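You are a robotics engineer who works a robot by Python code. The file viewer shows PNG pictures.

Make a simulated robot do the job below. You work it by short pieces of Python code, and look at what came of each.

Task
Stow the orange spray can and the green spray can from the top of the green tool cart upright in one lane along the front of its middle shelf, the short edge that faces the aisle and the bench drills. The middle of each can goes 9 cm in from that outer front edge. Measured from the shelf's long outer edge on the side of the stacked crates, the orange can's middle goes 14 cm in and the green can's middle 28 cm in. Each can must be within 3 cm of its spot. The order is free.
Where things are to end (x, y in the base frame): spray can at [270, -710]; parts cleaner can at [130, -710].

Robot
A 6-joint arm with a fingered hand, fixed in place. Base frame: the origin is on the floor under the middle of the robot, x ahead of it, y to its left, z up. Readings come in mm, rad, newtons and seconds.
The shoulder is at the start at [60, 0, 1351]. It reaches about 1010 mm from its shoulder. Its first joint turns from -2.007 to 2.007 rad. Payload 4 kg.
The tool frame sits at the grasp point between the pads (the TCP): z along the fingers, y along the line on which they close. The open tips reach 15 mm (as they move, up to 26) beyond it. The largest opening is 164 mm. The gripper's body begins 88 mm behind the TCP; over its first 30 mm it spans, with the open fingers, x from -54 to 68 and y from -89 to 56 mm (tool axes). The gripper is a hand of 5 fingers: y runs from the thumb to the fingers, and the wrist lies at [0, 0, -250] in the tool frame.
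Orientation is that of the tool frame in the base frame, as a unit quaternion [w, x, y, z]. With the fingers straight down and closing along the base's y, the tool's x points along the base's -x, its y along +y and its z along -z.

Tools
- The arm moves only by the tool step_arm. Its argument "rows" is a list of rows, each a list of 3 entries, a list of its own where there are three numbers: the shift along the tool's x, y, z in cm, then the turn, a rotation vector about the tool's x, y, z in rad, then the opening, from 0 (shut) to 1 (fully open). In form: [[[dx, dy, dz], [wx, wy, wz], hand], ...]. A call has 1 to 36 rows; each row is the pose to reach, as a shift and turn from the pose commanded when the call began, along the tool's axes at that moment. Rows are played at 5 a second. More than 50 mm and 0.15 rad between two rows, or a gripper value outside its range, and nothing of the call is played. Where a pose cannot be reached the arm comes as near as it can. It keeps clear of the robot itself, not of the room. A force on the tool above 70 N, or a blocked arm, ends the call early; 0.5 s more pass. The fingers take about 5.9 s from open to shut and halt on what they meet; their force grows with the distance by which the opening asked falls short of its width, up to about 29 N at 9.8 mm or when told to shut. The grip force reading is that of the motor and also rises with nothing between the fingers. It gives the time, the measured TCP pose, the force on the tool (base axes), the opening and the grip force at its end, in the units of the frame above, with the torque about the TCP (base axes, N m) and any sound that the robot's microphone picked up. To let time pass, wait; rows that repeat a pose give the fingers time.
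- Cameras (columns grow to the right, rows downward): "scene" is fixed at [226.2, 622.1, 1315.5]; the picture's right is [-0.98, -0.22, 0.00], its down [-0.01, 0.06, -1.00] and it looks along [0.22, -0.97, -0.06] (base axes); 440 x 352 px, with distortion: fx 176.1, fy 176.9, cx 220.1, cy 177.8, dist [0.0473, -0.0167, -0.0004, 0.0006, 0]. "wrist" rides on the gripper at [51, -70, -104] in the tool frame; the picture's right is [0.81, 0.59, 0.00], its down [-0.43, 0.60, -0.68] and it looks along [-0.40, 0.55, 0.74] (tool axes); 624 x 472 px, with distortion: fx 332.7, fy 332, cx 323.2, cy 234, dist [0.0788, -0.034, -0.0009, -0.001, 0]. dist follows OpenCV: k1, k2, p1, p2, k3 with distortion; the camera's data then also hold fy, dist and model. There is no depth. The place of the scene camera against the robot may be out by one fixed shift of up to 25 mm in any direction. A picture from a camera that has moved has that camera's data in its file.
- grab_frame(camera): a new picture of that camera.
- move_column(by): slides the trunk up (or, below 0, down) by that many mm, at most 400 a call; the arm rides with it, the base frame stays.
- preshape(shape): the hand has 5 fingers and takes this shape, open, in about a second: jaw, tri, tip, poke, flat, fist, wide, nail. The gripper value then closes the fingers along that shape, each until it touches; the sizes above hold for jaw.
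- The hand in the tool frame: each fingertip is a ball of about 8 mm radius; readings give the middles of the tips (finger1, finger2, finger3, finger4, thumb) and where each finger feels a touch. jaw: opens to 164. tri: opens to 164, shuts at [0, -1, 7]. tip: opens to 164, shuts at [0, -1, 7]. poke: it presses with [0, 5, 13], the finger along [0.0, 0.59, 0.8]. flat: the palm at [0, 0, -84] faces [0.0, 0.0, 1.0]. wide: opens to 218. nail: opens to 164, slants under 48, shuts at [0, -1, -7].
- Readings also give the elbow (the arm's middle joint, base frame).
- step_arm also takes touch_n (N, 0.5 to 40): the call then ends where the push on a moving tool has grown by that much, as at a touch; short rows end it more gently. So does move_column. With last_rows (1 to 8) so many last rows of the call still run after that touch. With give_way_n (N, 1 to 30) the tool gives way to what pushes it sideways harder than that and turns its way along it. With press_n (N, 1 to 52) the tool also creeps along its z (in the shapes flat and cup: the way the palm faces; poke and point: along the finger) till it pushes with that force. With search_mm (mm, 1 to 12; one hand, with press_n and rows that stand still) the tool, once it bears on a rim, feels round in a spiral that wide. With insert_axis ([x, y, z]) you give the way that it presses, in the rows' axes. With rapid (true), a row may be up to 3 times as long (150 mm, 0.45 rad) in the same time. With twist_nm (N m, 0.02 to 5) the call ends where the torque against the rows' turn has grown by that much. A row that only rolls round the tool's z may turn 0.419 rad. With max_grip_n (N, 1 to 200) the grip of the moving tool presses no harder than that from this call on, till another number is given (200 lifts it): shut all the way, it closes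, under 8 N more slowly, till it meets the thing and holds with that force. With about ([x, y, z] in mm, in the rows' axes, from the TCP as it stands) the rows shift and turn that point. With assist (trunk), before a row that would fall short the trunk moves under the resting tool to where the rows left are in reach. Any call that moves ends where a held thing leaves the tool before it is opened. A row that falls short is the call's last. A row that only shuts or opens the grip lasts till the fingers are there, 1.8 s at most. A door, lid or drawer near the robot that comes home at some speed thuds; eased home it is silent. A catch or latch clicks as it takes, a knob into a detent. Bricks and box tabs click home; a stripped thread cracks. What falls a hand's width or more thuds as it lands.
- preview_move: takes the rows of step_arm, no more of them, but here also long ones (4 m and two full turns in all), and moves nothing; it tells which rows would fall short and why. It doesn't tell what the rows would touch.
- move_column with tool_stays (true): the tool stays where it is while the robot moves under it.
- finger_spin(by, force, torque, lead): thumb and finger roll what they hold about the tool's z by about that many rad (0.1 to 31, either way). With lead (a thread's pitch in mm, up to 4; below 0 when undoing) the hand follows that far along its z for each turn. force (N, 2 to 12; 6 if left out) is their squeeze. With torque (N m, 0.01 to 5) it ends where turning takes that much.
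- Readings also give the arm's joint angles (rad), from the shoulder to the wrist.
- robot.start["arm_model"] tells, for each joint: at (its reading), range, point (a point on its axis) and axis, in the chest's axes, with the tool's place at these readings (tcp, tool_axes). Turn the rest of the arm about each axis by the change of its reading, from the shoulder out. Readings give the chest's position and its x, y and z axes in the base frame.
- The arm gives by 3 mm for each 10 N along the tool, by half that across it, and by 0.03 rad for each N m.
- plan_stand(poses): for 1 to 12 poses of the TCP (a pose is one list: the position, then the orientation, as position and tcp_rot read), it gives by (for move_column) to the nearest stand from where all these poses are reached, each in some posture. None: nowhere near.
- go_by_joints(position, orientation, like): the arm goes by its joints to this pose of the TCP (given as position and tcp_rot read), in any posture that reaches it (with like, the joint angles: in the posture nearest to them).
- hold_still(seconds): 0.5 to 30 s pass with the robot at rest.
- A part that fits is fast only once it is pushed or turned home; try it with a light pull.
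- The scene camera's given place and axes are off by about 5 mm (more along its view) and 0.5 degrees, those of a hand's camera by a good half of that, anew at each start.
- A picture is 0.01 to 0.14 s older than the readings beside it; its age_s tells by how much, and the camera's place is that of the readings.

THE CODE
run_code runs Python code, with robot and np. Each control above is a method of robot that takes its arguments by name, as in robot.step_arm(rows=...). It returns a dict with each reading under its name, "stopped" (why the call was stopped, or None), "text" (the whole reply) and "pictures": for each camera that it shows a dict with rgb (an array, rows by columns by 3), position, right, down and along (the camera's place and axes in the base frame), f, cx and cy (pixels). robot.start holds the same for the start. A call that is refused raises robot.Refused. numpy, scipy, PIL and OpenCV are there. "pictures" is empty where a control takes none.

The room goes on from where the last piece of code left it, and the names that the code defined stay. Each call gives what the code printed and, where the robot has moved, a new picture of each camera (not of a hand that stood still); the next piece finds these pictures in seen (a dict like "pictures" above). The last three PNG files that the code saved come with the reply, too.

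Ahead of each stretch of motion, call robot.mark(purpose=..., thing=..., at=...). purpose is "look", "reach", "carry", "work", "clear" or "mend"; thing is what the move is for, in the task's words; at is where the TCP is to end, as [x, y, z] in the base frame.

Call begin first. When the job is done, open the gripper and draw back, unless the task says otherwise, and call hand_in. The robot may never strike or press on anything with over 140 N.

Request:
begin()

```text
The code runs in /workdir/runs/start0.
t: 0.0
position: [230.2, -487.8, 1152.3]
tcp_rot: [0.0, 0.0, 1.0, 0.001]
force: [0.1, 0.2, 0.2]
ft_torque: [-0.01, 0.0, 0.0]
finger_gap: 163.8
gripper_force: 0.1
shape: jaw
fingertips: [[84.7, -28.4, 7.2], [52.3, 72.7, 6.3], [-53.1, 72.4, 7.3], [-85.3, -28.0, 7.6], [0.4, -90.0, 7.3]]
joint angles: [1.232, 0.466, 0.0, 1.854, 0.0, 0.822, -2.803]
elbow: [124.7, -185.2, 1652.2]
trunk travel left (down, up): [-879.0, 111.0]
chest position: [0.5, -1.2, 1351.6]
chest axes: [[1.0, -0.0004, -0.0003], [0.0004, 1.0, 0.001], [0.0003, -0.001, 1.0]]
at 0 s; pictures: scene, wrist
```

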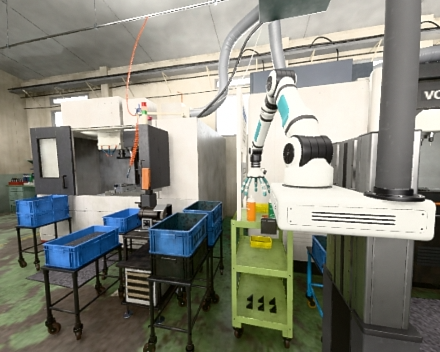

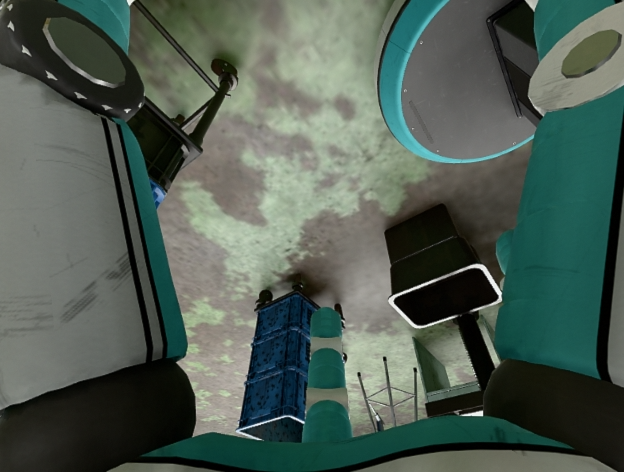

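```python
from PIL import Image
import cv2
s=robot.start
for k,v in s.items():
    if k!='pictures': print(k,':',v)
for c,p in s['pictures'].items():
    print(c,{k:v for k,v in p.items() if k!='rgb'})
im=s['pictures']['scene']['rgb']
Image.fromarray(im).resize((1320,1056),Image.LANCZOS).save('scene3.png')
Image.fromarray(im[160:352,200:330]).resize((130*7,192*7),Image.LANCZOS).save('crop.png')
```

```text
stopped : None
text : t: 0.0
position: [230.2, -487.8, 1152.3]
tcp_rot: [0.0, 0.0, 1.0, 0.001]
force: [0.1, 0.2, 0.2]
ft_torque: [-0.01, 0.0, 0.0]
finger_gap: 163.8
gripper_force: 0.1
shape: jaw
fingertips: [[84.7, -28.4, 7.2], [52.3, 72.7, 6.3], [-53.1, 72.4, 7.3], [-85.3, -28.0, 7.6], [0.4, -90.0, 7.3]]
joint angles: [1.232, 0.466, 0.0, 1.854, 0.0, 0.822, -2.803]
elbow: [124.7, -185.2, 1652.2]
trunk travel left (down, up): [-879.0, 111.0]
chest position: [0.5, -1.2, 1351.6]
chest axes: [[1.0, -0.0004, -0.0003], [0.0004, 1.0, 0.001], [0.0003, -0.001, 1.0]]
t : 0.0
position : [230.2, -487.8, 1152.3]
tcp_rot : [0.0, 0.0, 1.0, 0.001]
force : [0.1, 0.2, 0.2]
ft_torque : [-0.01, 0.0, 0.0]
finger_gap : 163.8
gripper_force : 0.1
shape : jaw
fingertips : [[84.7, -28.4, 7.2], [52.3, 72.7, 6.3], [-53.1, 72.4, 7.3], [-85.3, -28.0, 7.6], [0.4, -90.0, 7.3]]
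joint angles : [1.232, 0.466, 0.0, 1.854, 0.0, 0.822, -2.803]
elbow : [124.7, -185.2, 1652.2]
trunk travel left (down, up) : [-879.0, 111.0]
chest position : [0.5, -1.2, 1351.6]
chest axes : [[1.0, -0.0004, -0.0003], [0.0004, 1.0, 0.001], [0.0003, -0.001, 1.0]]
arm_model : {'at': [1.23273, 0.46583, 0.0, 1.85424, -0.00017, 0.82153, -2.803], 'range': [[-1.95477, 1.95477], [-0.31416, 2.70526], [0.0, 0.0], [0.03491, 2.56563], [-2.86234, 2.86234], [-1.41372, 1.41372], [-3.00197, 3.00197]], 'point': [[59.7, 1.2, -99.7], [59.6, 1.3, 0.3], [75.4, -43.4, 94.9], [123.7, -180.7, 298.2], [163.9, -295.1, 238.8], [230.7, -485.2, 51.7], [230.7, -485.3, -18.3]], 'axis': [[0.0003, -0.001, -1.0], [0.9434, 0.3317, -0.0001], [0.0, 0.0, 0.0], [0.9434, 0.3317, -0.0001], [0.2431, -0.6914, -0.6803], [0.9434, 0.3318, -0.0001], [0.0002, -0.001, -1.0]], 'slides': [False, False, False, False, False, False, False], 'tcp': [230.8, -485.5, -198.3], 'tool_axes': [[-1.0, 0.0004, -0.0002], [0.0004, 1.0, -0.001], [0.0002, -0.001, -1.0]]}
scene {'position': array([ 226.2,  622.1, 1315.5]), 'right': array([-0.9765, -0.2155,  0.    ]), 'down': array([-0.0135,  0.061 , -0.998 ]), 'along': array([ 0.2151, -0.9746, -0.0624]), 'f': 176.1, 'cx': 220.1, 'cy': 177.8, 'fy': 176.9, 'dist': array([ 0.0473, -0.0167, -0.0004,  0.0006,  0.    ]), 'model': 'radial', 'age_s': 0.093}
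wrist {'position': array([ 179.5, -558. , 1256.1]), 'right': array([-8.079e-01,  5.893e-01, -2.000e-04]), 'down': array([0.4329, 0.5937, 0.6782]), 'along': array([ 0.3998,  0.5478, -0.7348]), 'f': 332.7, 'cx': 323.2, 'cy': 234.0, 'fy': 332.0, 'dist': array([ 0.0788, -0.034 , -0.0009, -0.001 ,  0.    ]), 'model': 'radial', 'age_s': 0.068}
at 0 s; pictures: scene3.png, crop.png
```

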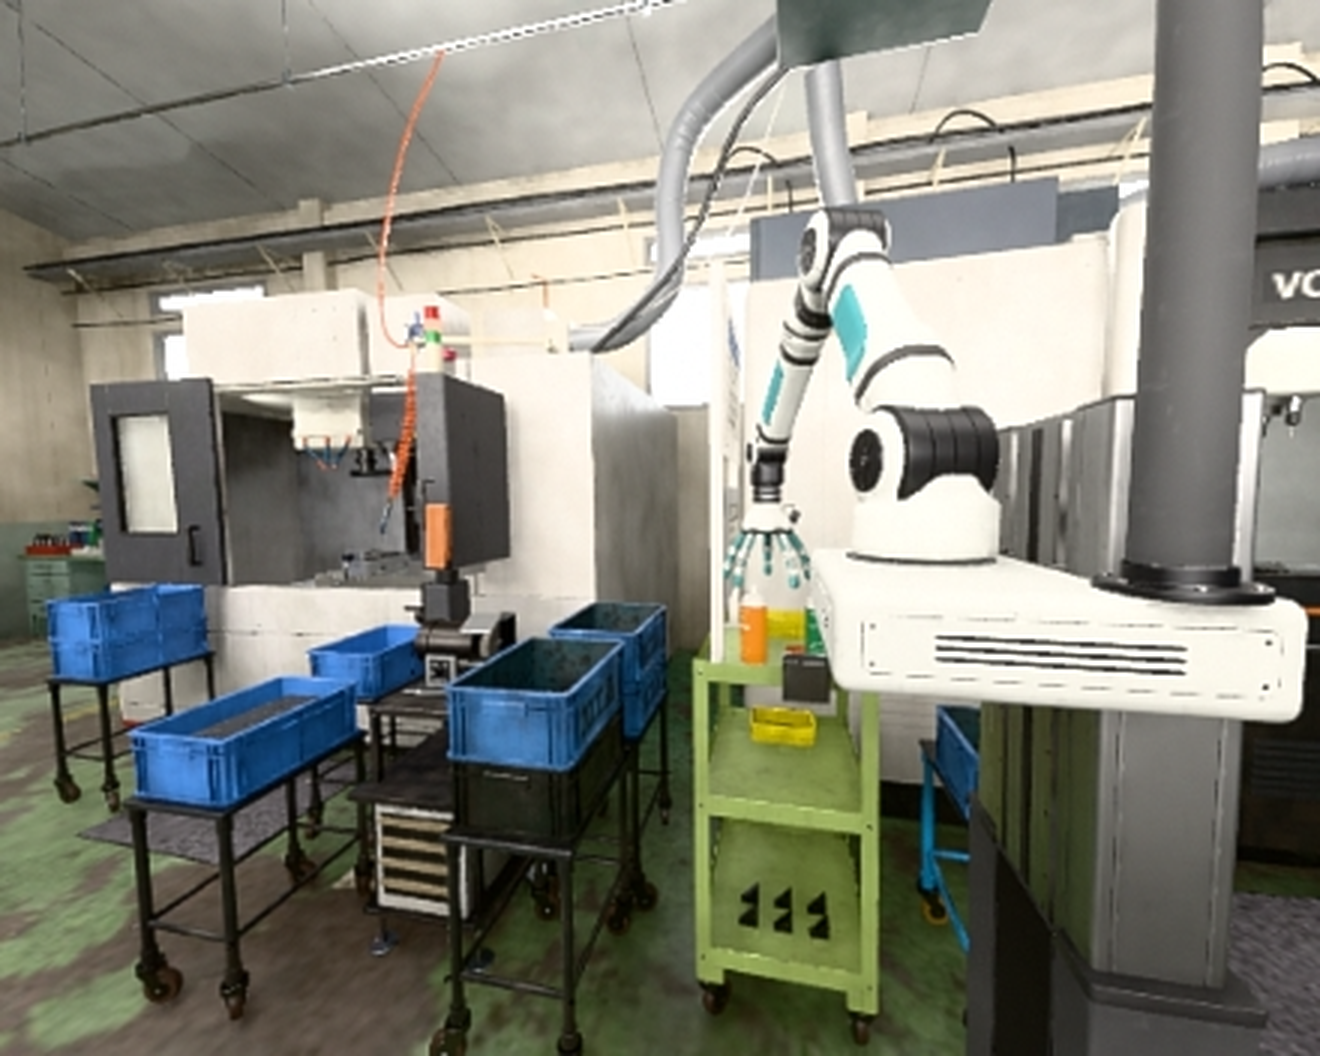

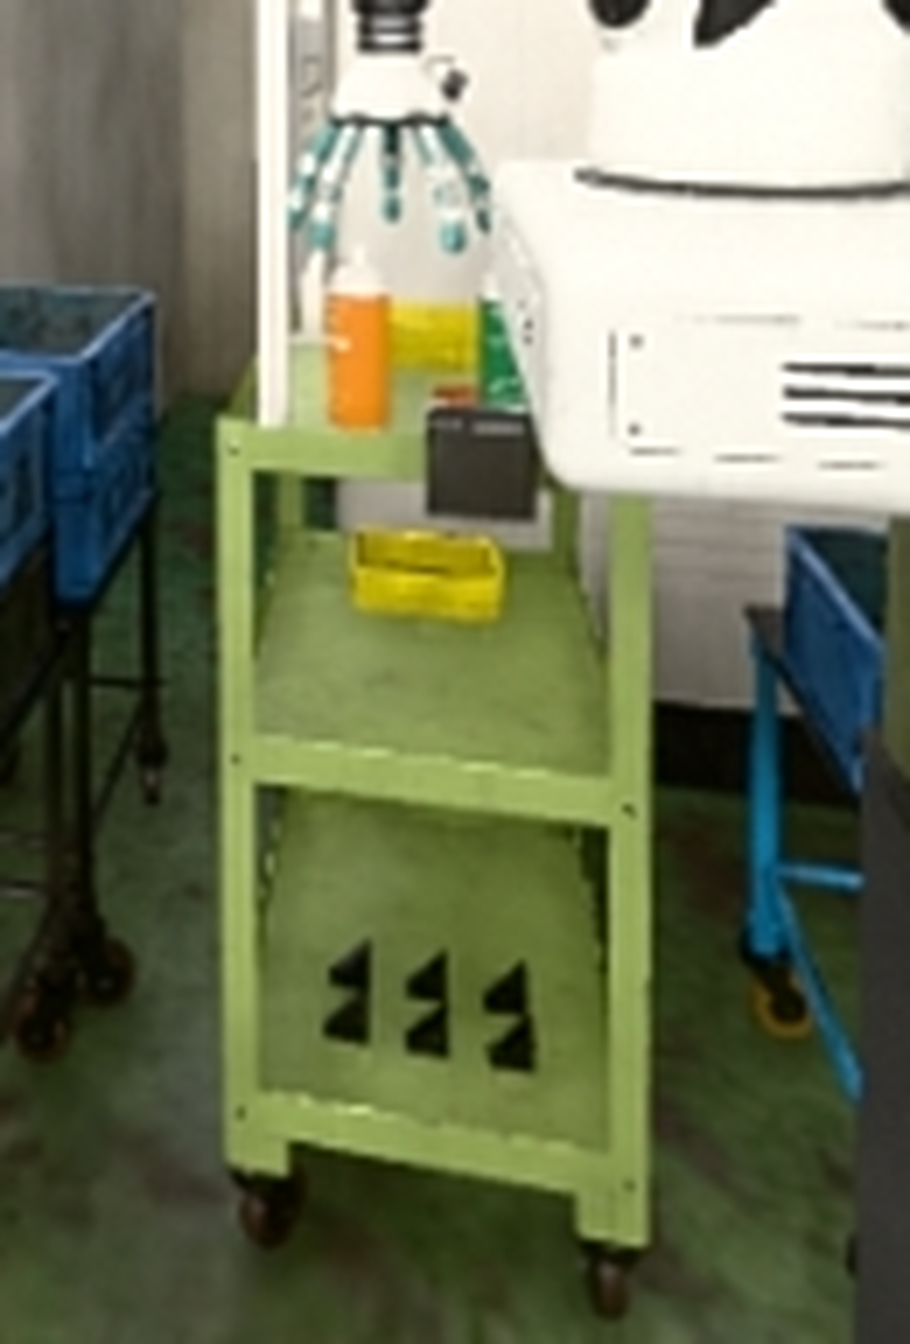

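```python
from scipy.spatial.transform import Rotation as Rot
def K(p): return np.array([[p['f'],0,p['cx']],[0,p['fy'],p['cy']],[0,0,1.]])
def Rc(p): return np.array([p['right'],p['down'],p['along']]).T
def ray(p,u,v):
    n=cv2.undistortPoints(np.array([[[u,v]]],float),K(p),np.array(p['dist'],float))[0,0]
    d=Rc(p)@np.array([n[0],n[1],1.]); return np.array(p['position'],float),d/np.linalg.norm(d)
def hit(p,u,v,ax,val):
    o,d=ray(p,u,v); return o+d*(val-o[ax])/d[ax]
def proj(p,P):
    P=np.atleast_2d(np.array(P,float)); q=(P-np.array(p['position']))@Rc(p)
    return cv2.projectPoints(q,np.zeros(3),np.zeros(3),K(p),np.array(p['dist'],float))[0][:,0]
sc=s['pictures']['scene']
frames=[robot.grab_frame(camera='scene') for i in range(8)]
print(frames[0].keys())
ims=[f['pictures']['scene']['rgb'].astype(float) for f in frames]
avg=np.mean(ims,0); print(np.std(ims,0).mean())
def crop(im,x0,x1,y0,y1,k,name):
    Image.fromarray(np.clip(im[y0:y1,x0:x1],0,255).astype(np.uint8)).resize(((x1-x0)*k,(y1-y0)*k),Image.BICUBIC).save(name)
crop(avg,225,300,185,260,14,'c1.png')
def c2p(X,Y): return 200+(X+.5)/7-.5,160+(Y+.5)/7-.5
for n,(X,Y) in dict(topL=(217,418),topLlow=(252,468),midL=(252,735),midLlow=(252,783),midR=(610,777),midRlow=(610,825),botL=(258,1093),postR=(651,780),postL=(220,735),footL=(228,1168),footR=(650,1248),boxTL=(427,408),boxBR=(537,520)).items():
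    print(n,hit(sc,*c2p(X,Y),1,-620).round())
for n,(X,Y) in dict(oL=(329,400),oR=(389,400),oTop=(358,293),oBot=(358,430),gL=(479,380),otip=(358,250)).items():
    for y in (-680,-710,-760): print(n,hit(sc,*c2p(X,Y),1,y).round())
```

```text
dict_keys(['stopped', 'text', 'taken', 'pictures'])
0.6895908707386146
topL [ 423. -620.  938.]
topLlow [ 386. -620.  889.]
midL [ 386. -620.  610.]
midLlow [ 386. -620.  560.]
midR [  38. -620.  615.]
midRlow [  38. -620.  567.]
botL [ 379. -620.  235.]
postR [   1. -620.  617.]
postL [ 419. -620.  606.]
footL [ 410. -620.  149.]
footR [  -3. -620.  156.]
boxTL [ 212. -620.  962.]
boxBR [ 107. -620.  859.]
oL [ 313. -680.  947.]
oL [ 315. -710.  938.]
oL [ 318. -760.  924.]
oR [ 250. -680.  951.]
oR [ 251. -710.  943.]
oR [ 252. -760.  929.]
oTop [ 283. -680. 1062.]
oTop [ 285. -710. 1056.]
oTop [ 287. -760. 1046.]
oBot [ 282. -680.  917.]
oBot [ 283. -710.  908.]
oBot [ 286. -760.  892.]
gL [ 160. -680.  978.]
gL [ 159. -710.  970.]
gL [ 156. -760.  957.]
otip [ 284. -680. 1107.]
otip [ 285. -710. 1102.]
otip [ 287. -760. 1094.]
at 0 s; pictures: c1.png
```

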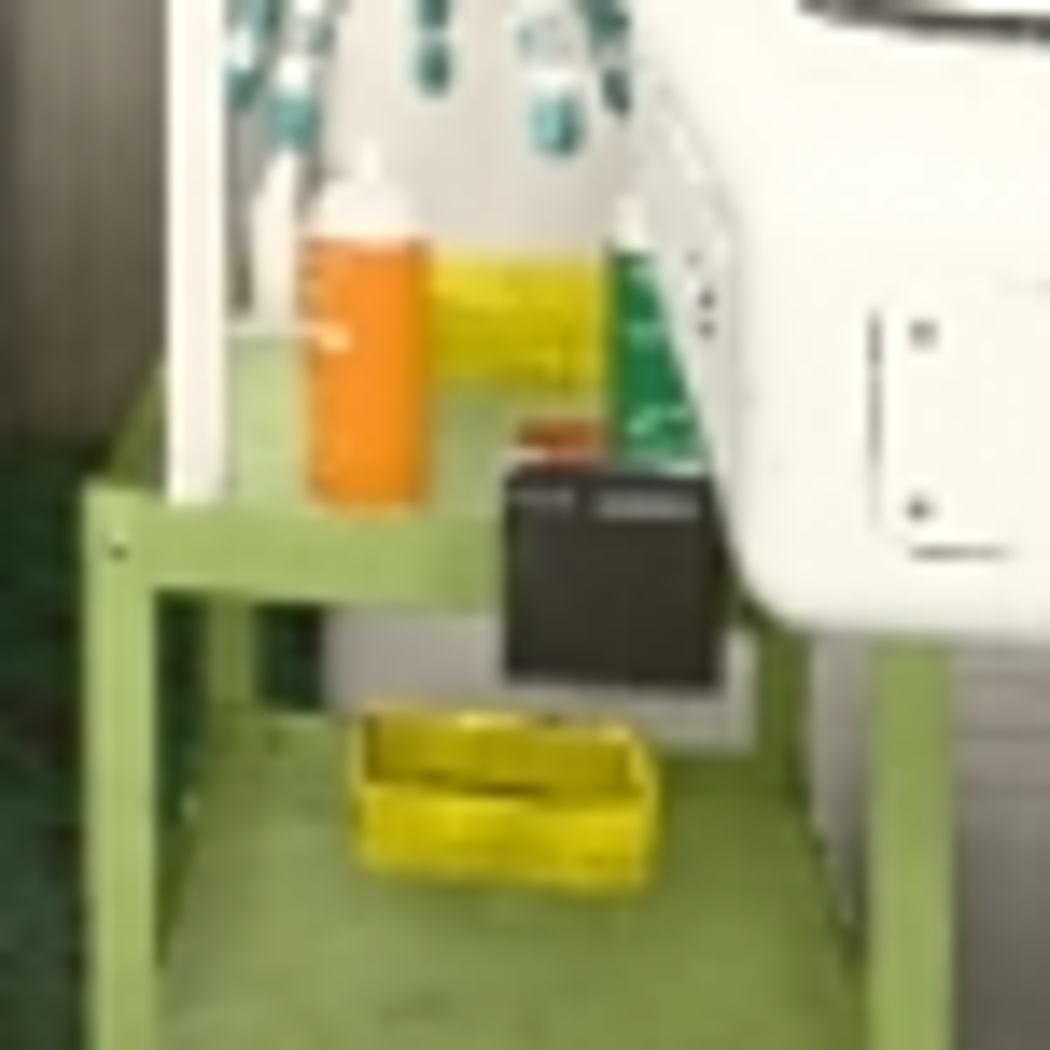

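```python
from scipy.optimize import least_squares
am=s['arm_model']; q0=np.array(am['at']); PT=np.array(am['point']); AX=np.array(am['axis']); RG=np.array(am['range'])
CH=np.array(s['chest position']); CA=np.array(s['chest axes']).T
def fk(q,dz=0,pts=False):
    R=np.eye(3); t=np.zeros(3); out=[]
    for i in range(7):
        out.append(CA@(R@PT[i]+t)+CH+[0,0,dz])
        if i==2: continue
        Ri=Rot.from_rotvec(AX[i]/np.linalg.norm(AX[i])*(q[i]-q0[i])).as_matrix()
        t=R@(PT[i]-Ri@PT[i])+t; R=R@Ri
    p=CA@(R@np.array(am['tcp'])+t)+CH+[0,0,dz]; Rt=CA@R@np.array(am['tool_axes']).T
    return (p,Rt,out) if pts else (p,Rt)
idx=[0,1,3,4,5,6]
def ik(p,R,qi,dz=0):
    def f(x):
        q=np.zeros(7); q[idx]=x; a,b=fk(q,dz)
        return np.r_[a-p,300*Rot.from_matrix(R.T@b).as_rotvec()]
    r=least_squares(f,np.array(qi)[idx]); q=np.zeros(7); q[idx]=r.x; return q,r.cost
def ori(head,tilt,roll=0):
    h,t=np.radians(head),np.radians(tilt)
    f=np.array([np.sin(h),-np.cos(h),0]); u=np.array([0,0,1.])
    z=f*np.cos(t)-u*np.sin(t); x=u*np.cos(t)+f*np.sin(t)
    return np.array([x,np.cross(z,x),z]).T@Rot.from_rotvec([0,0,np.radians(roll)]).as_matrix()
def radial(p): return np.degrees(np.arctan2(p[0]-60,-p[1]))
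def quat(R): x=Rot.from_matrix(R).as_quat(); return [x[3],x[0],x[1],x[2]]
def mat(q): return Rot.from_quat([q[1],q[2],q[3],q[0]]).as_matrix()
np.set_printoptions(suppress=True,precision=3,linewidth=160)
print(fk(q0))
pA=np.array([215,-525,1130.]); RA=ori(radial(pA),25)
qA,c=ik(pA,RA,[1.3,.8,0,2,0,-.8,1.57]); print(qA,c)
for a in np.linspace(0,1,11):
    p,R,o=fk(q0+(qA-q0)*a,pts=True)
    tips=np.array(s['fingertips'])@R.T+p
    print(p.round(),o[5].round(),'tips ymin',tips[:,1].min().round(),'zmin',tips[:,2].min().round(),'xmax',tips[:,0].max().round())
# platform outline
for uv in [(271,184),(278,198),(434,202)]: print(hit(sc,*uv,2,1251).round())
print(proj(sc,np.array(s['fingertips'])@mat(s['tcp_rot']).T+s['position']))
crop(avg,235,280,140,205,16,'c2.png')
```

```text
(array([ 231.046, -486.594, 1152.745]), array([[-1.   ,  0.001, -0.   ],
       [ 0.001,  1.   , -0.   ],
       [ 0.   , -0.   , -1.   ]]))
[ 1.284  0.563  0.     2.427 -0.001 -0.983  1.571] 1.2525325051063343e-24
[ 231. -487. 1153.] [ 231. -487. 1403.] tips ymin -577.0 zmin 1145.0 xmax 316.0
[ 233. -501. 1131.] [ 224. -474. 1380.] tips ymin -582.0 zmin 1115.0 xmax 312.0
[ 234. -513. 1115.] [ 216. -460. 1358.] tips ymin -596.0 zmin 1092.0 xmax 324.0
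[ 235. -524. 1102.] [ 209. -444. 1338.] tips ymin -611.0 zmin 1066.0 xmax 318.0
[ 235. -532. 1094.] [ 201. -428. 1318.] tips ymin -607.0 zmin 1049.0 xmax 318.0
[ 234. -538. 1090.] [ 192. -410. 1301.] tips ymin -614.0 zmin 1044.0 xmax 323.0
[ 232. -541. 1090.] [ 184. -391. 1284.] tips ymin -617.0 zmin 1029.0 xmax 309.0
[ 229. -542. 1095.] [ 176. -372. 1270.] tips ymin -605.0 zmin 1027.0 xmax 314.0
[ 225. -539. 1103.] [ 168. -351. 1257.] tips ymin -599.0 zmin 1038.0 xmax 312.0
[ 221. -534. 1115.] [ 159. -330. 1245.] tips ymin -591.0 zmin 1035.0 xmax 295.0
[ 215. -525. 1130.] [ 151. -308. 1236.] tips ymin -572.0 zmin 1049.0 xmax 303.0
[ 182.  -64. 1251.]
[ 187.  241. 1251.]
[ -82.  219. 1251.]
[[272.11  194.196]
 [267.446 196.486]
 [248.736 195.957]
 [244.569 193.336]
 [258.245 192.381]]
at 0 s; pictures: c2.png
```

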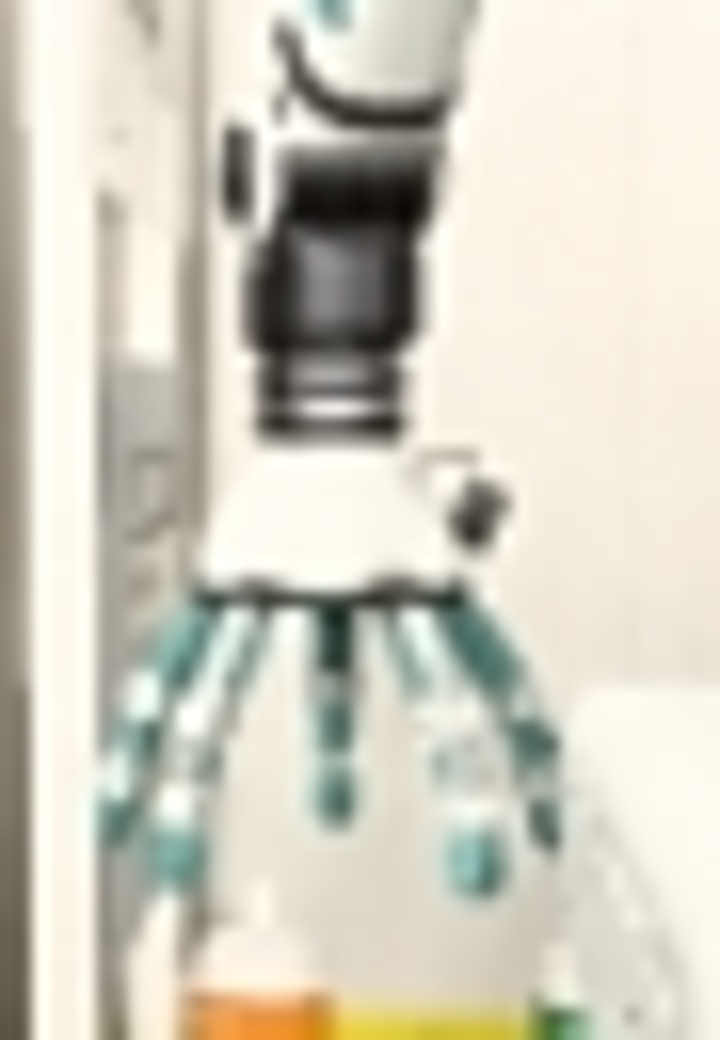

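```python
pA=np.array([215,-520,1165.]); RA=ori(radial(pA),30)
qA,c=ik(pA,RA,[1.3,.8,0,2,0,-.8,1.57]); print(qA,c)
robot.mark(purpose='reach',thing='spray cans on the cart top',at=pA.tolist())
r=robot.go_by_joints(position=pA.tolist(),orientation=quat(RA),like=qA.tolist()); print(r['text'])
r=robot.preshape(shape='tri'); print(r['text'])
```

```text
[ 1.281  0.385  0.     2.454 -0.001 -0.744  1.571] 1.7389025930810435e-25
t: 7.6
position: [215.4, -520.0, 1164.4]
tcp_rot: [0.296, 0.696, -0.518, 0.4]
force: [-0.2, 0.1, -0.4]
ft_torque: [-0.01, 0.03, 0.05]
finger_gap: 163.8
gripper_force: 0.1
shape: jaw
fingertips: [[85.8, -28.1, 6.7], [52.3, 72.7, 6.3], [-53.1, 72.4, 7.3], [-85.3, -28.0, 7.6], [0.4, -90.0, 7.3]]
joint angles: [1.281, 0.379, 0.0, 2.456, -0.002, -0.735, 1.573]
elbow: [109.6, -159.3, 1662.1]
trunk travel left (down, up): [-879.0, 111.0]
chest position: [0.2, -0.7, 1351.6]
chest axes: [[1.0, 0.0, -0.0001], [0.0, 1.0, 0.0006], [0.0001, -0.0006, 1.0]]
t: 8.5
position: [215.4, -520.0, 1164.5]
tcp_rot: [0.296, 0.696, -0.518, 0.4]
force: [-0.4, -1.0, -0.5]
ft_torque: [0.01, 0.01, 0.03]
finger_gap: 163.8
gripper_force: 0.0
shape: tri
fingertips: [[109.8, -34.7, -8.1], [52.3, 72.7, 6.3], [-53.1, 72.4, 7.3], [-109.8, -36.0, -8.6], [0.4, -90.0, 7.3]]
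joint angles: [1.281, 0.379, 0.0, 2.456, -0.002, -0.735, 1.573]
elbow: [108.5, -158.3, 1664.4]
trunk travel left (down, up): [-879.0, 111.0]
chest position: [0.2, -0.7, 1351.6]
chest axes: [[1.0, 0.0, -0.0001], [0.0, 1.0, 0.0006], [0.0001, -0.0006, 1.0]]
at 9 s; pictures: scene, wrist
```

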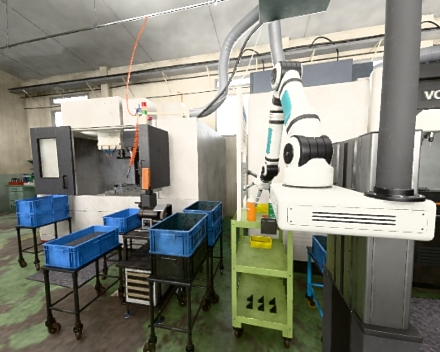

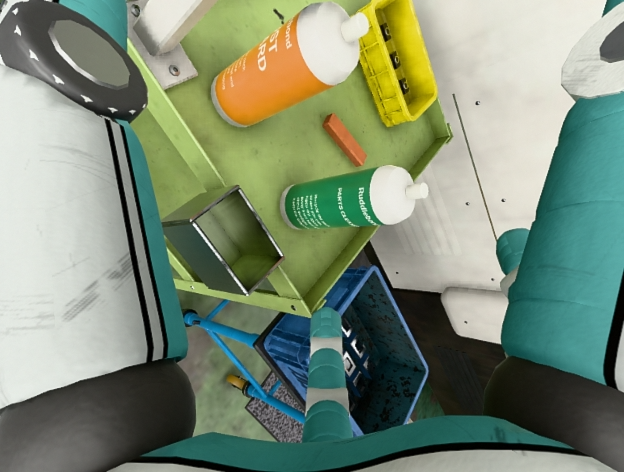

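```python
def grab(cam,n=4):
    fs=[robot.grab_frame(camera=cam)['pictures'][cam] for i in range(n)]
    p=dict(fs[-1]); p['rgb']=np.mean([f['rgb'].astype(float) for f in fs],0).astype(np.uint8); return p
wA=grab('wrist'); rA=r
print({k:v for k,v in wA.items() if k!='rgb'})
crop(wA['rgb'],120,400,0,160,5,'a1.png')
crop(wA['rgb'],150,450,140,340,5,'a2.png')
# rectified view
def rectify(p,fw,up=(0,0,1),f=600,W=1200,H=1200,name='rect.png'):
    fw=np.array(fw,float); fw/=np.linalg.norm(fw); rt=np.cross(fw,up); rt/=np.linalg.norm(rt); dn=np.cross(fw,rt)
    Rn=np.array([rt,dn,fw]).T; Kn=np.array([[f,0,W/2],[0,f,H/2],[0,0,1.]])
    u,v=np.meshgrid(np.arange(W),np.arange(H)); d=np.stack([(u-W/2)/f,(v-H/2)/f,np.ones_like(u,float)],-1)@Rn.T@Rc(p)
    x,y=d[...,0]/d[...,2],d[...,1]/d[...,2]; r2=x*x+y*y; k1,k2,p1,p2,_=p['dist']
    g=1+k1*r2+k2*r2*r2; mx=(x*g+2*p1*x*y+p2*(r2+2*x*x))*p['f']+p['cx']; my=(y*g+p1*(r2+2*y*y)+2*p2*x*y)*p['fy']+p['cy']
    bad=(d[...,2]<=0)|(r2>2.7); mx[bad]=-9
    im=cv2.remap(p['rgb'],mx.astype(np.float32),my.astype(np.float32),cv2.INTER_CUBIC)
    if name: Image.fromarray(im).save(name)
    return dict(rgb=im,position=p['position'],right=rt,down=dn,along=fw,f=f,fy=f,cx=W/2,cy=H/2,dist=np.zeros(5))
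vA=rectify(wA,[0,0,-1],up=(0,-1,0),f=400,W=1400,H=1400,name=None)
vA=rectify(wA,[-.3,-.65,-.7],f=900,name='a3.png')
```

```text
{'position': array([ 263. , -439.9, 1262.1]), 'right': array([-0.449, -0.558,  0.698]), 'down': array([-0.799,  0.601, -0.033]), 'along': array([-0.401, -0.573, -0.715]), 'f': 332.7, 'cx': 323.2, 'cy': 234.0, 'fy': 332.0, 'dist': array([ 0.079, -0.034, -0.001, -0.001,  0.   ]), 'model': 'radial', 'age_s': 0.078}
code5:14: RuntimeWarning: divide by zero encountered in divide
  x,y=d[...,0]/d[...,2],d[...,1]/d[...,2]; r2=x*x+y*y; k1,k2,p1,p2,_=p['dist']
code5:15: RuntimeWarning: invalid value encountered in add
  g=1+k1*r2+k2*r2*r2; mx=(x*g+2*p1*x*y+p2*(r2+2*x*x))*p['f']+p['cx']; my=(y*g+p1*(r2+2*y*y)+2*p2*x*y)*p['fy']+p['cy']
at 9 s; pictures: a1.png, a2.png, a3.png
```

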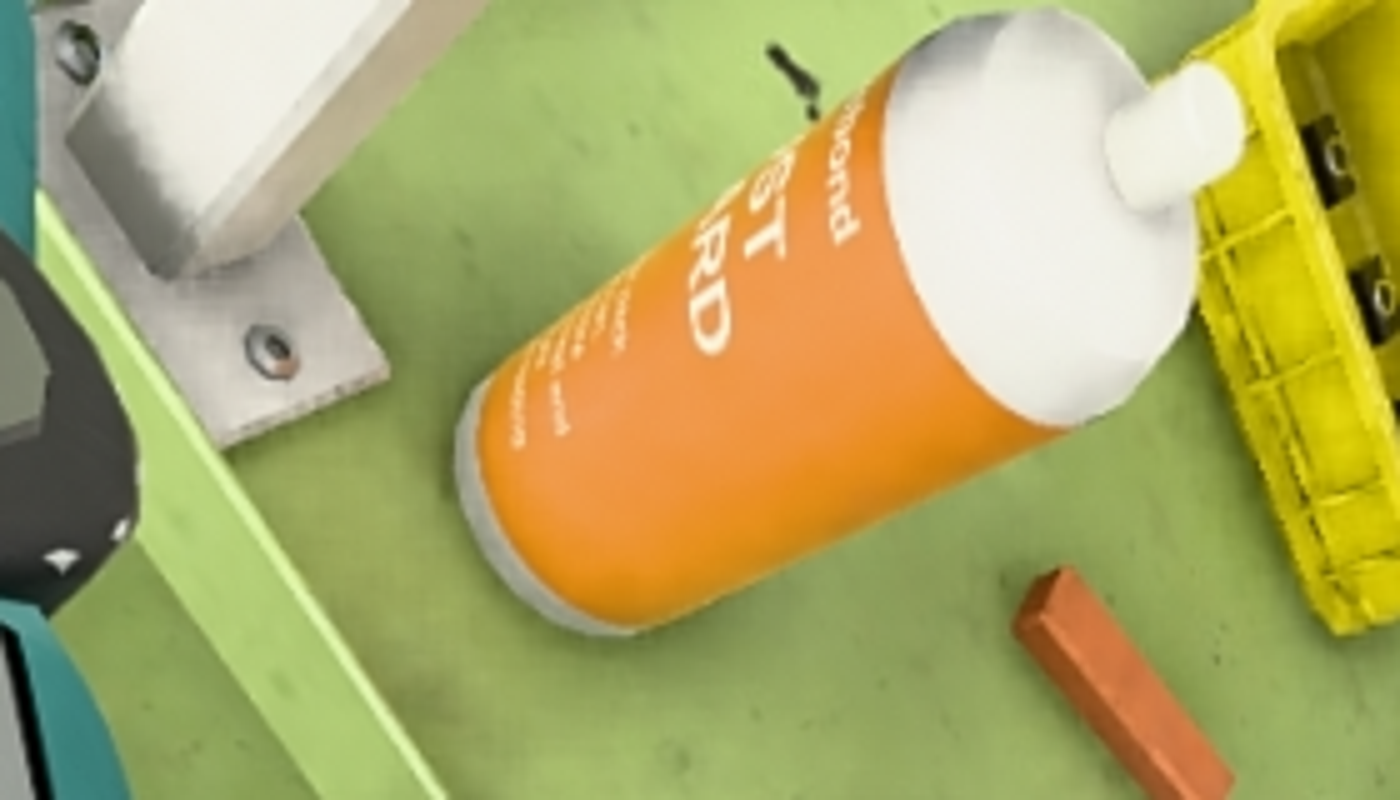

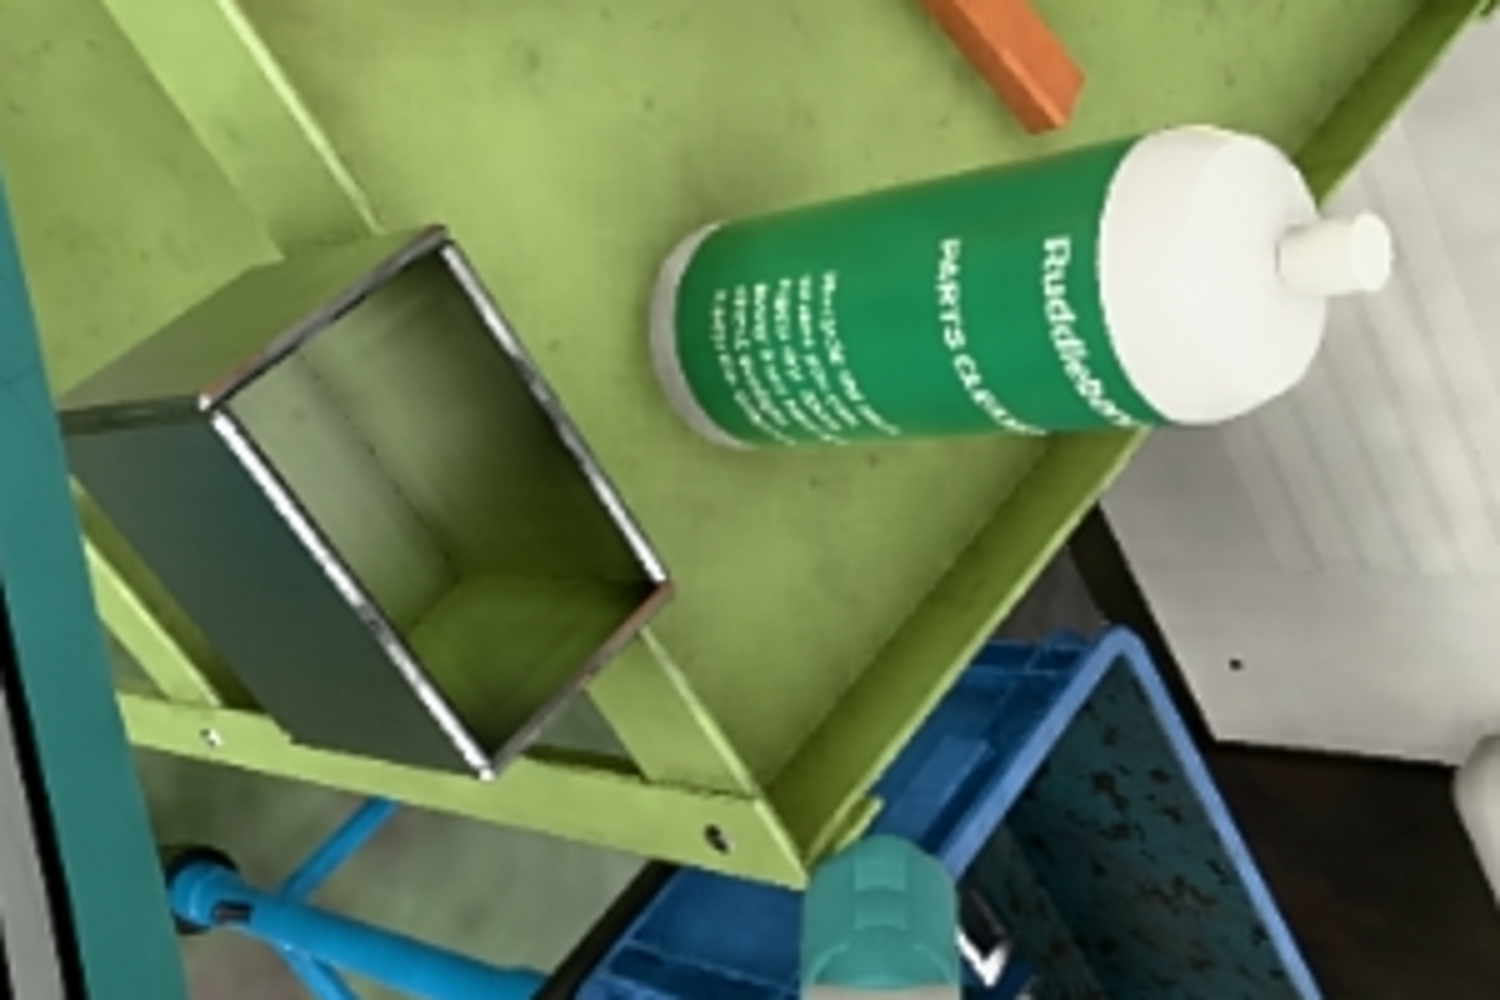

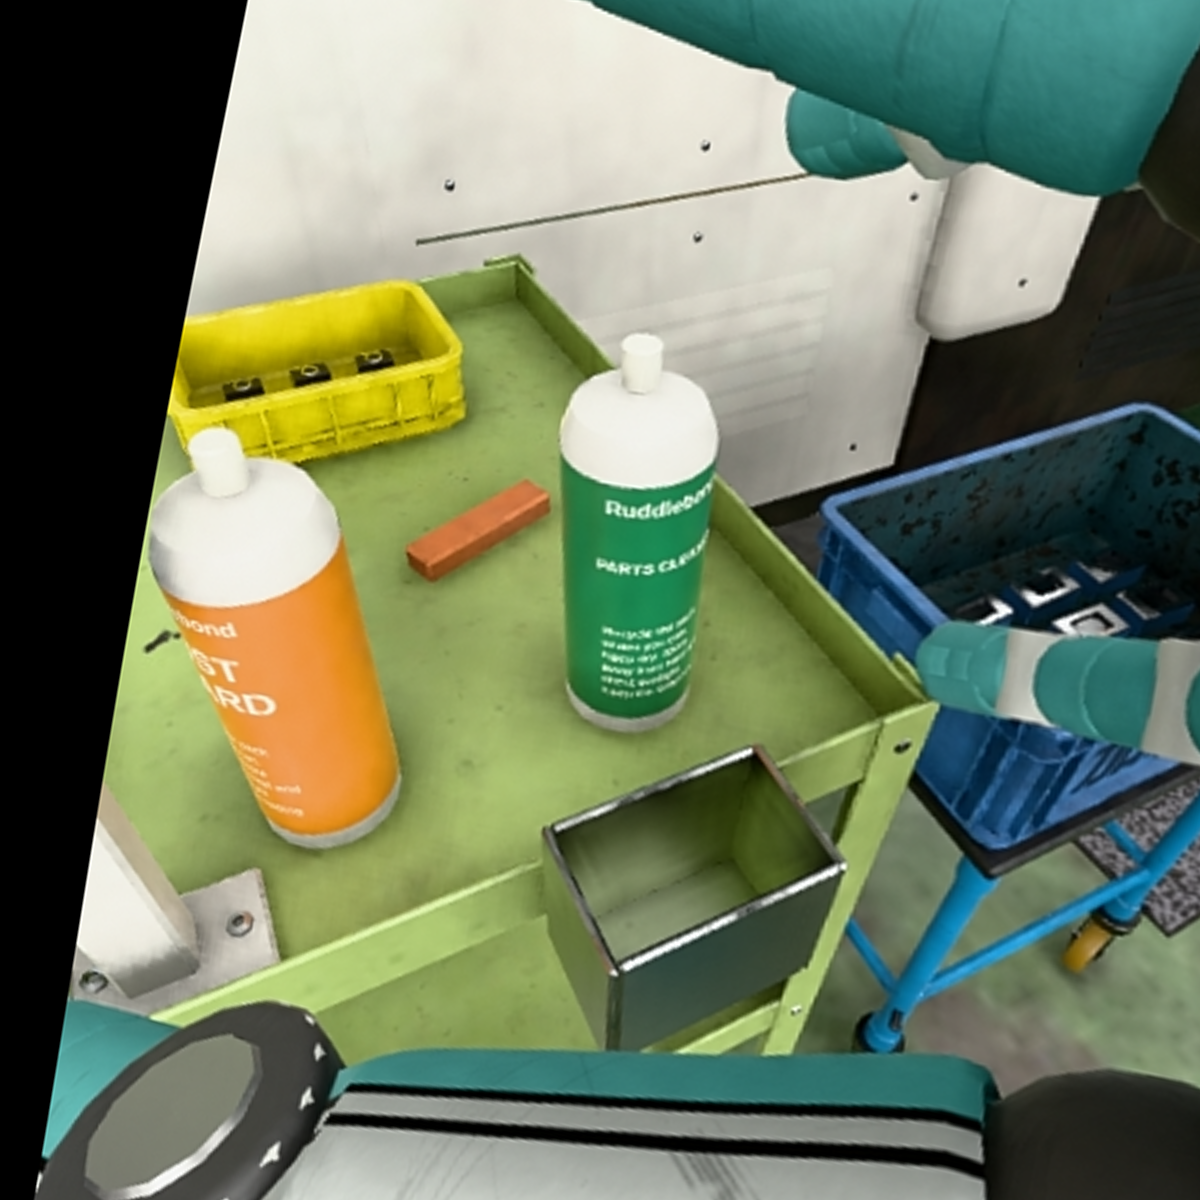

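```python
def fix(p):
    p=dict(p); p['position']=np.array([226.2,622.1,1315.5])+[-19,0,-13]; return p
sc0=fix(sc); sc0['rgb']=avg.astype(np.uint8)
def tri(*obs):
    A=np.zeros((3,3)); b=np.zeros(3); rs=[ray(p,*uv) for p,uv in obs]
    for o,d in rs: M=np.eye(3)-np.outer(d,d); A+=M; b+=M@o
    x=np.linalg.solve(A,b); return x.round(1),[round(float(np.linalg.norm(np.cross(x-o,d))),1) for o,d in rs]
def C(x0,y0,k): return lambda X,Y:(x0+(X+.5)/k-.5,y0+(Y+.5)/k-.5)
a1=C(120,0,5); a2=C(150,140,5); c1=C(225,185,14)
print('orange nozzle',tri((wA,a1(1205,108)),(sc0,c1(370,142))))
print('box front top L',tri((wA,a2(205,402)),(sc0,c1(503,488))))
print('box front top R',tri((wA,a2(488,778)),(sc0,c1(722,500))))
print('box front bot R',tri((wA,a2(292,742)),(sc0,c1(722,692))))
print('mid bolt',tri((wA,a2(210,738)),(sc0,c2p(628,808))))
print('mid lip R top',tri((wA,a2(222,706)),(sc0,c2p(610,777))))
print('mid lip R bot',tri((wA,a2(165,698)),(sc0,c2p(610,825))))
for n,uv in dict(cornerR=a2(805,886),rim1=a2(375,228),rim1b=a2(280,260),rim2=a2(755,797),rim2b=a2(648,780),rim3=a1(45,195),rim3b=a1(145,540),boxBL=a2(440,228),boxBR=a2(672,588),midtop=a2(222,706),midbot=a2(165,698),midtop2=a2(85,540)).items():
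    print(n,hit(wA,*uv,1,-620).round(1),hit(wA,*uv,1,-617).round(1))
```

```text
orange nozzle (array([ 270.3, -716. , 1093.2]), [5.9, 5.9])
box front top L (array([ 199.1, -557.8,  955.6]), [4.5, 4.5])
box front top R (array([ 101.3, -558.6,  955. ]), [5.5, 5.5])
box front bot R (array([ 101.1, -558.8,  865.5]), [6.1, 6.1])
mid bolt (array([   9.1, -622.5,  569.2]), [7.6, 7.6])
mid lip R top (array([  25. , -627.1,  594.8]), [7.6, 7.6])
mid lip R bot (array([  26.4, -624.6,  548.6]), [9.1, 9.1])
cornerR [   2.5 -620.   926.8] [   6.9 -617.   932.4]
rim1 [ 207.6 -620.   930.1] [ 208.5 -617.   935.6]
rim1b [ 206.1 -620.   883.1] [ 207.1 -617.   889.4]
rim2 [  36.1 -620.   930.7] [  39.9 -617.   936.2]
rim2b [  36. -620.  885.] [  39.8 -617.   891.2]
rim3 [ 354.3 -620.   934.7] [ 352.8 -617.   940.2]
rim3b [ 306.7 -620.   888.5] [ 305.9 -617.   894.7]
boxBL [ 204.  -620.   953.2] [ 205.  -617.   958.4]
boxBR [ 106.7 -620.   952.6] [ 109.3 -617.   957.8]
midtop [  40.5 -620.   616.2] [  44.2 -617.   626.9]
midbot [  40.2 -620.   561.8] [  44.  -617.   573.5]
midtop2 [ 123.1 -620.   617. ] [ 125.4 -617.   627.8]
at 9 s; pictures: none, as the robot has not moved
```

```python
def circ(P):
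    P=np.array(P)[:,:2]; A=np.c_[2*P,np.ones(len(P))]; x=np.linalg.lstsq(A,(P**2).sum(1),rcond=None)[0]
    return x[:2].round(1),round(float(np.sqrt(x[2]+x[0]**2+x[1]**2)),1)
ob=[a1(*p) for p in [(478,385),(458,425),(455,470),(470,525),(505,580),(555,620),(600,635),(632,635)]]
gb=[a2(*p) for p in [(712,222),(680,240),(657,280),(650,330),(662,385),(690,425),(720,443),(750,447)]]
ot=[a1(*p) for p in [(895,70),(883,130),(890,220),(925,315),(975,385),(1030,422),(1070,427)]]
gt=[a2(*p) for p in [(1140,137),(1112,180),(1099,250),(1105,330),(1135,395),(1175,422)]]
for z in (875,880,885,890):
    print(z,circ([hit(wA,*u,2,z) for u in ob]),circ([hit(wA,*u,2,z) for u in gb]))
for z in (1040,1045,1050,1055):
    print(z,circ([hit(wA,*u,2,z) for u in ot]),circ([hit(wA,*u,2,z) for u in gt]))
for z in (1085,1090,1095,1100):
    print(z,hit(wA,*a1(1208,108),2,z).round(1),hit(wA,*a2(1370,250),2,z).round(1))
```

```text
875 (array([ 277.2, -733.1]), 34.1) (array([ 111. , -733.5]), 34.6)
880 (array([ 277. , -729.3]), 33.7) (array([ 113. , -729.7]), 34.2)
885 (array([ 276.8, -725.5]), 33.3) (array([ 114.9, -725.9]), 33.7)
890 (array([ 276.6, -721.7]), 32.8) (array([ 116.9, -722.1]), 33.3)
1040 (array([ 275.4, -729.2]), 34.1) (array([ 110.9, -728.9]), 34.7)
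1045 (array([ 275.2, -722.7]), 33.3) (array([ 114.4, -722.4]), 33.9)
1050 (array([ 274.9, -716.2]), 32.6) (array([ 117.8, -715.9]), 33.2)
1055 (array([ 274.6, -709.7]), 31.8) (array([ 121.2, -709.4]), 32.4)
1085 [ 276.6 -730.1 1085. ] [ 111.4 -729.4 1085. ]
1090 [ 276.2 -721.9 1090. ] [ 115.7 -721.2 1090. ]
1095 [ 275.8 -713.7 1095. ] [ 119.9 -713.  1095. ]
1100 [ 275.5 -705.5 1100. ] [ 124.2 -704.9 1100. ]
at 9 s; pictures: none, as the robot has not moved
```

```python
from scipy.interpolate import PchipInterpolator
cmd=dict(p=pA.copy(),a=np.array([radial(pA),30,0.]),g=1.0)
def path(wps,v=110.,w=25.,ease=True,n=None):
    # wps: [x,y,z,head,tilt,roll,grip]; v mm/s, w deg/s (mean)
    W=np.array([np.r_[cmd['p'],cmd['a'],cmd['g']]]+[list(x) for x in wps],float)
    d=np.diff(W,axis=0); T=np.maximum(np.linalg.norm(d[:,:3],axis=1)/v,np.linalg.norm(d[:,3:6],axis=1)/w); T=np.r_[0,np.cumsum(np.maximum(T,1e-3))]
    n=n or max(2,int(np.ceil(T[-1]*5)))
    sp=np.minimum(1,np.minimum(np.arange(1,n+1),np.arange(n,0,-1))/3) if ease else np.ones(n)
    return PchipInterpolator(T,W)(np.cumsum(sp)/sp.sum()*T[-1])
def rows_of(P):
    R0=ori(*cmd['a'])
    return [[(R0.T@(x[:3]-cmd['p'])/10).tolist(),Rot.from_matrix(R0.T@ori(*x[3:6])).as_rotvec().tolist(),float(np.clip(x[6],0,1))] for x in P]
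def play(P,**kw):
    r=robot.step_arm(rows=rows_of(P),**kw)
    cmd.update(p=P[-1][:3].copy(),a=P[-1][3:6].copy(),g=float(P[-1][6]))
    print(r['text']); print('stopped',r['stopped'],'err',(np.array(r['position'])-cmd['p']).round(1),np.degrees(Rot.from_matrix(mat(r['tcp_rot'])@ori(*cmd['a']).T).as_rotvec()).round(2))
    return r
P=path([[130,-612,1088,-10,10,0,.72]])
print(len(P),robot.preview_move(rows=rows_of(P))['text'])
print(ik(P[-1][:3],ori(*P[-1][3:6]),qA))
print(ik(np.array([113,-712,1012.]),ori(-10,10),qA))
print(ik(np.array([240,-500,1110.]),ori(10,10),qA))
for dz in (-300,-350,-400):
  print(dz)
  for p,h in (([240,-500,780],10),([225,-560,755],0),([128,-700,690],-10),([130,-500,760],0),([250,-500,1080],10),([272,-712,1012],0),([266,-700,690],0)):
    print(p,ik(np.array(p,float),ori(h,10),qA,dz)[0])
```

```text
7 every row is in reach
fingertips at the last pose, as now bent (base frame): [[164.0, -629.0, 1198.0], [55.0, -615.0, 1139.0], [59.0, -597.0, 1035.0], [170.0, -592.0, 981.0], [217.0, -634.0, 1087.0]]
(array([ 1.275,  0.936,  0.   ,  2.105,  0.48 , -1.307,  1.524]), np.float64(1.0950389183105817e-25))
(array([ 1.37 ,  1.214,  0.   ,  1.684,  0.403, -1.171,  1.475]), np.float64(6.488652678367287e-26))
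(array([ 1.081,  0.836,  0.   ,  2.392,  0.311, -1.478,  1.597]), np.float64(1.4584306779063735e-25))
-300
[240, -500, 780] [ 1.081  0.937  0.     2.338  0.31  -1.524  1.612]
[225, -560, 755] [ 1.087  1.02   0.     2.135  0.482 -1.408  1.577]
[128, -700, 690] [ 1.333  1.266  0.     1.665  0.436 -1.204  1.481]
[130, -500, 760] [ 1.302  1.013  0.     2.364  0.265 -1.624  1.633]
[250, -500, 1080] [ 1.052 -0.094  0.     2.533  0.509 -0.75   1.245]
[272, -712, 1012] [ 1.144  0.544  0.     1.877  0.63  -0.764  1.165]
[266, -700, 690] [ 1.145  1.292  0.     1.571  0.463 -1.145  1.446]
-350
[240, -500, 780] [ 1.081  0.766  0.     2.424  0.312 -1.443  1.586]
[225, -560, 755] [ 1.087  0.868  0.     2.221  0.488 -1.35   1.546]
[128, -700, 690] [ 1.333  1.132  0.     1.767  0.441 -1.175  1.466]
[130, -500, 760] [ 1.302  0.838  0.     2.461  0.264 -1.548  1.612]
[250, -500, 1080] [ 1.052 -0.215  0.     2.488  0.619 -0.61   1.104]
[272, -712, 1012] [ 1.144  0.452  0.     1.867  0.701 -0.684  1.071]
[266, -700, 690] [ 1.145  1.16   0.     1.674  0.469 -1.119  1.431]
-400
[240, -500, 780] [ 1.081  0.585  0.     2.493  0.318 -1.336  1.551]
[225, -560, 755] [ 1.087  0.712  0.     2.29   0.499 -1.274  1.503]
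[128, -700, 690] [ 1.333  1.     0.     1.851  0.45  -1.132  1.444]
[130, -500, 760] [ 1.302  0.65   0.     2.541  0.266 -1.444  1.584]
[250, -500, 1080] [ 1.052 -0.306  0.     2.422  0.785 -0.49   0.911]
[272, -712, 1012] [ 1.144  0.373  0.     1.84   0.798 -0.606  0.949]
[266, -700, 690] [ 1.145  1.032  0.     1.759  0.479 -1.08   1.409]
at 9 s; pictures: scene, wrist
```

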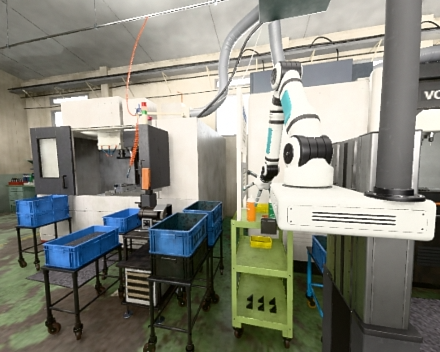

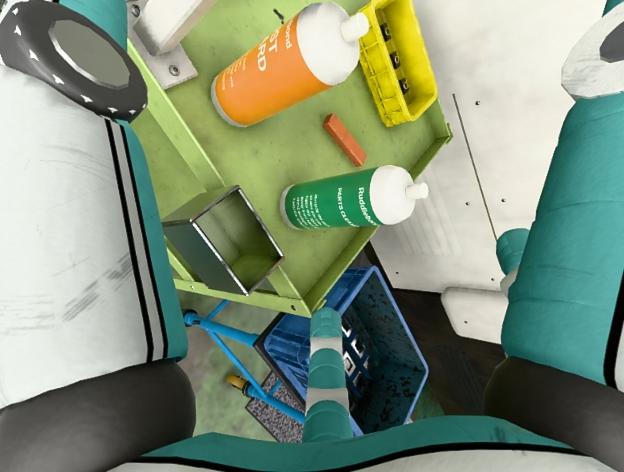

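```python
robot.mark(purpose='reach',thing='green spray can',at=[113,-712,1017])
P=path([[130,-612,1088,-10,10,0,.72]],v=80); print(len(P))
rB=play(P)
wB=grab('wrist'); sB=fix(grab('scene'))
Image.fromarray(wB['rgb']).resize((1872,1416),Image.BICUBIC).save('b.png')
```

```text
10
t: 11.0
position: [131.5, -611.0, 1088.4]
tcp_rot: [-0.492, -0.493, 0.588, -0.412]
force: [-0.6, 0.4, 0.5]
ft_torque: [0.0, 0.01, -0.01]
finger_gap: 118.2
gripper_force: 0.0
shape: tri
fingertips: [[112.3, -35.7, -10.1], [37.9, 52.5, 6.1], [-37.6, 52.3, 7.2], [-112.7, -36.2, -11.5], [0.6, -67.6, 6.9]]
joint angles: [1.269, 0.929, 0.0, 2.115, 0.489, -1.306, 1.522]
elbow: [152.2, -292.8, 1533.2]
joints allow a turn about the tool's z of: [1.396, -4.538]
trunk travel left (down, up): [-879.0, 111.0]
chest position: [0.4, -1.5, 1351.6]
chest axes: [[1.0, 0.0, -0.0002], [0.0, 1.0, 0.0012], [0.0002, -0.0012, 1.0]]
stopped None err [1.5 1.  0.4] [ 0.19  0.   -0.07]
at 11 s; pictures: scene, wrist, b.png
```

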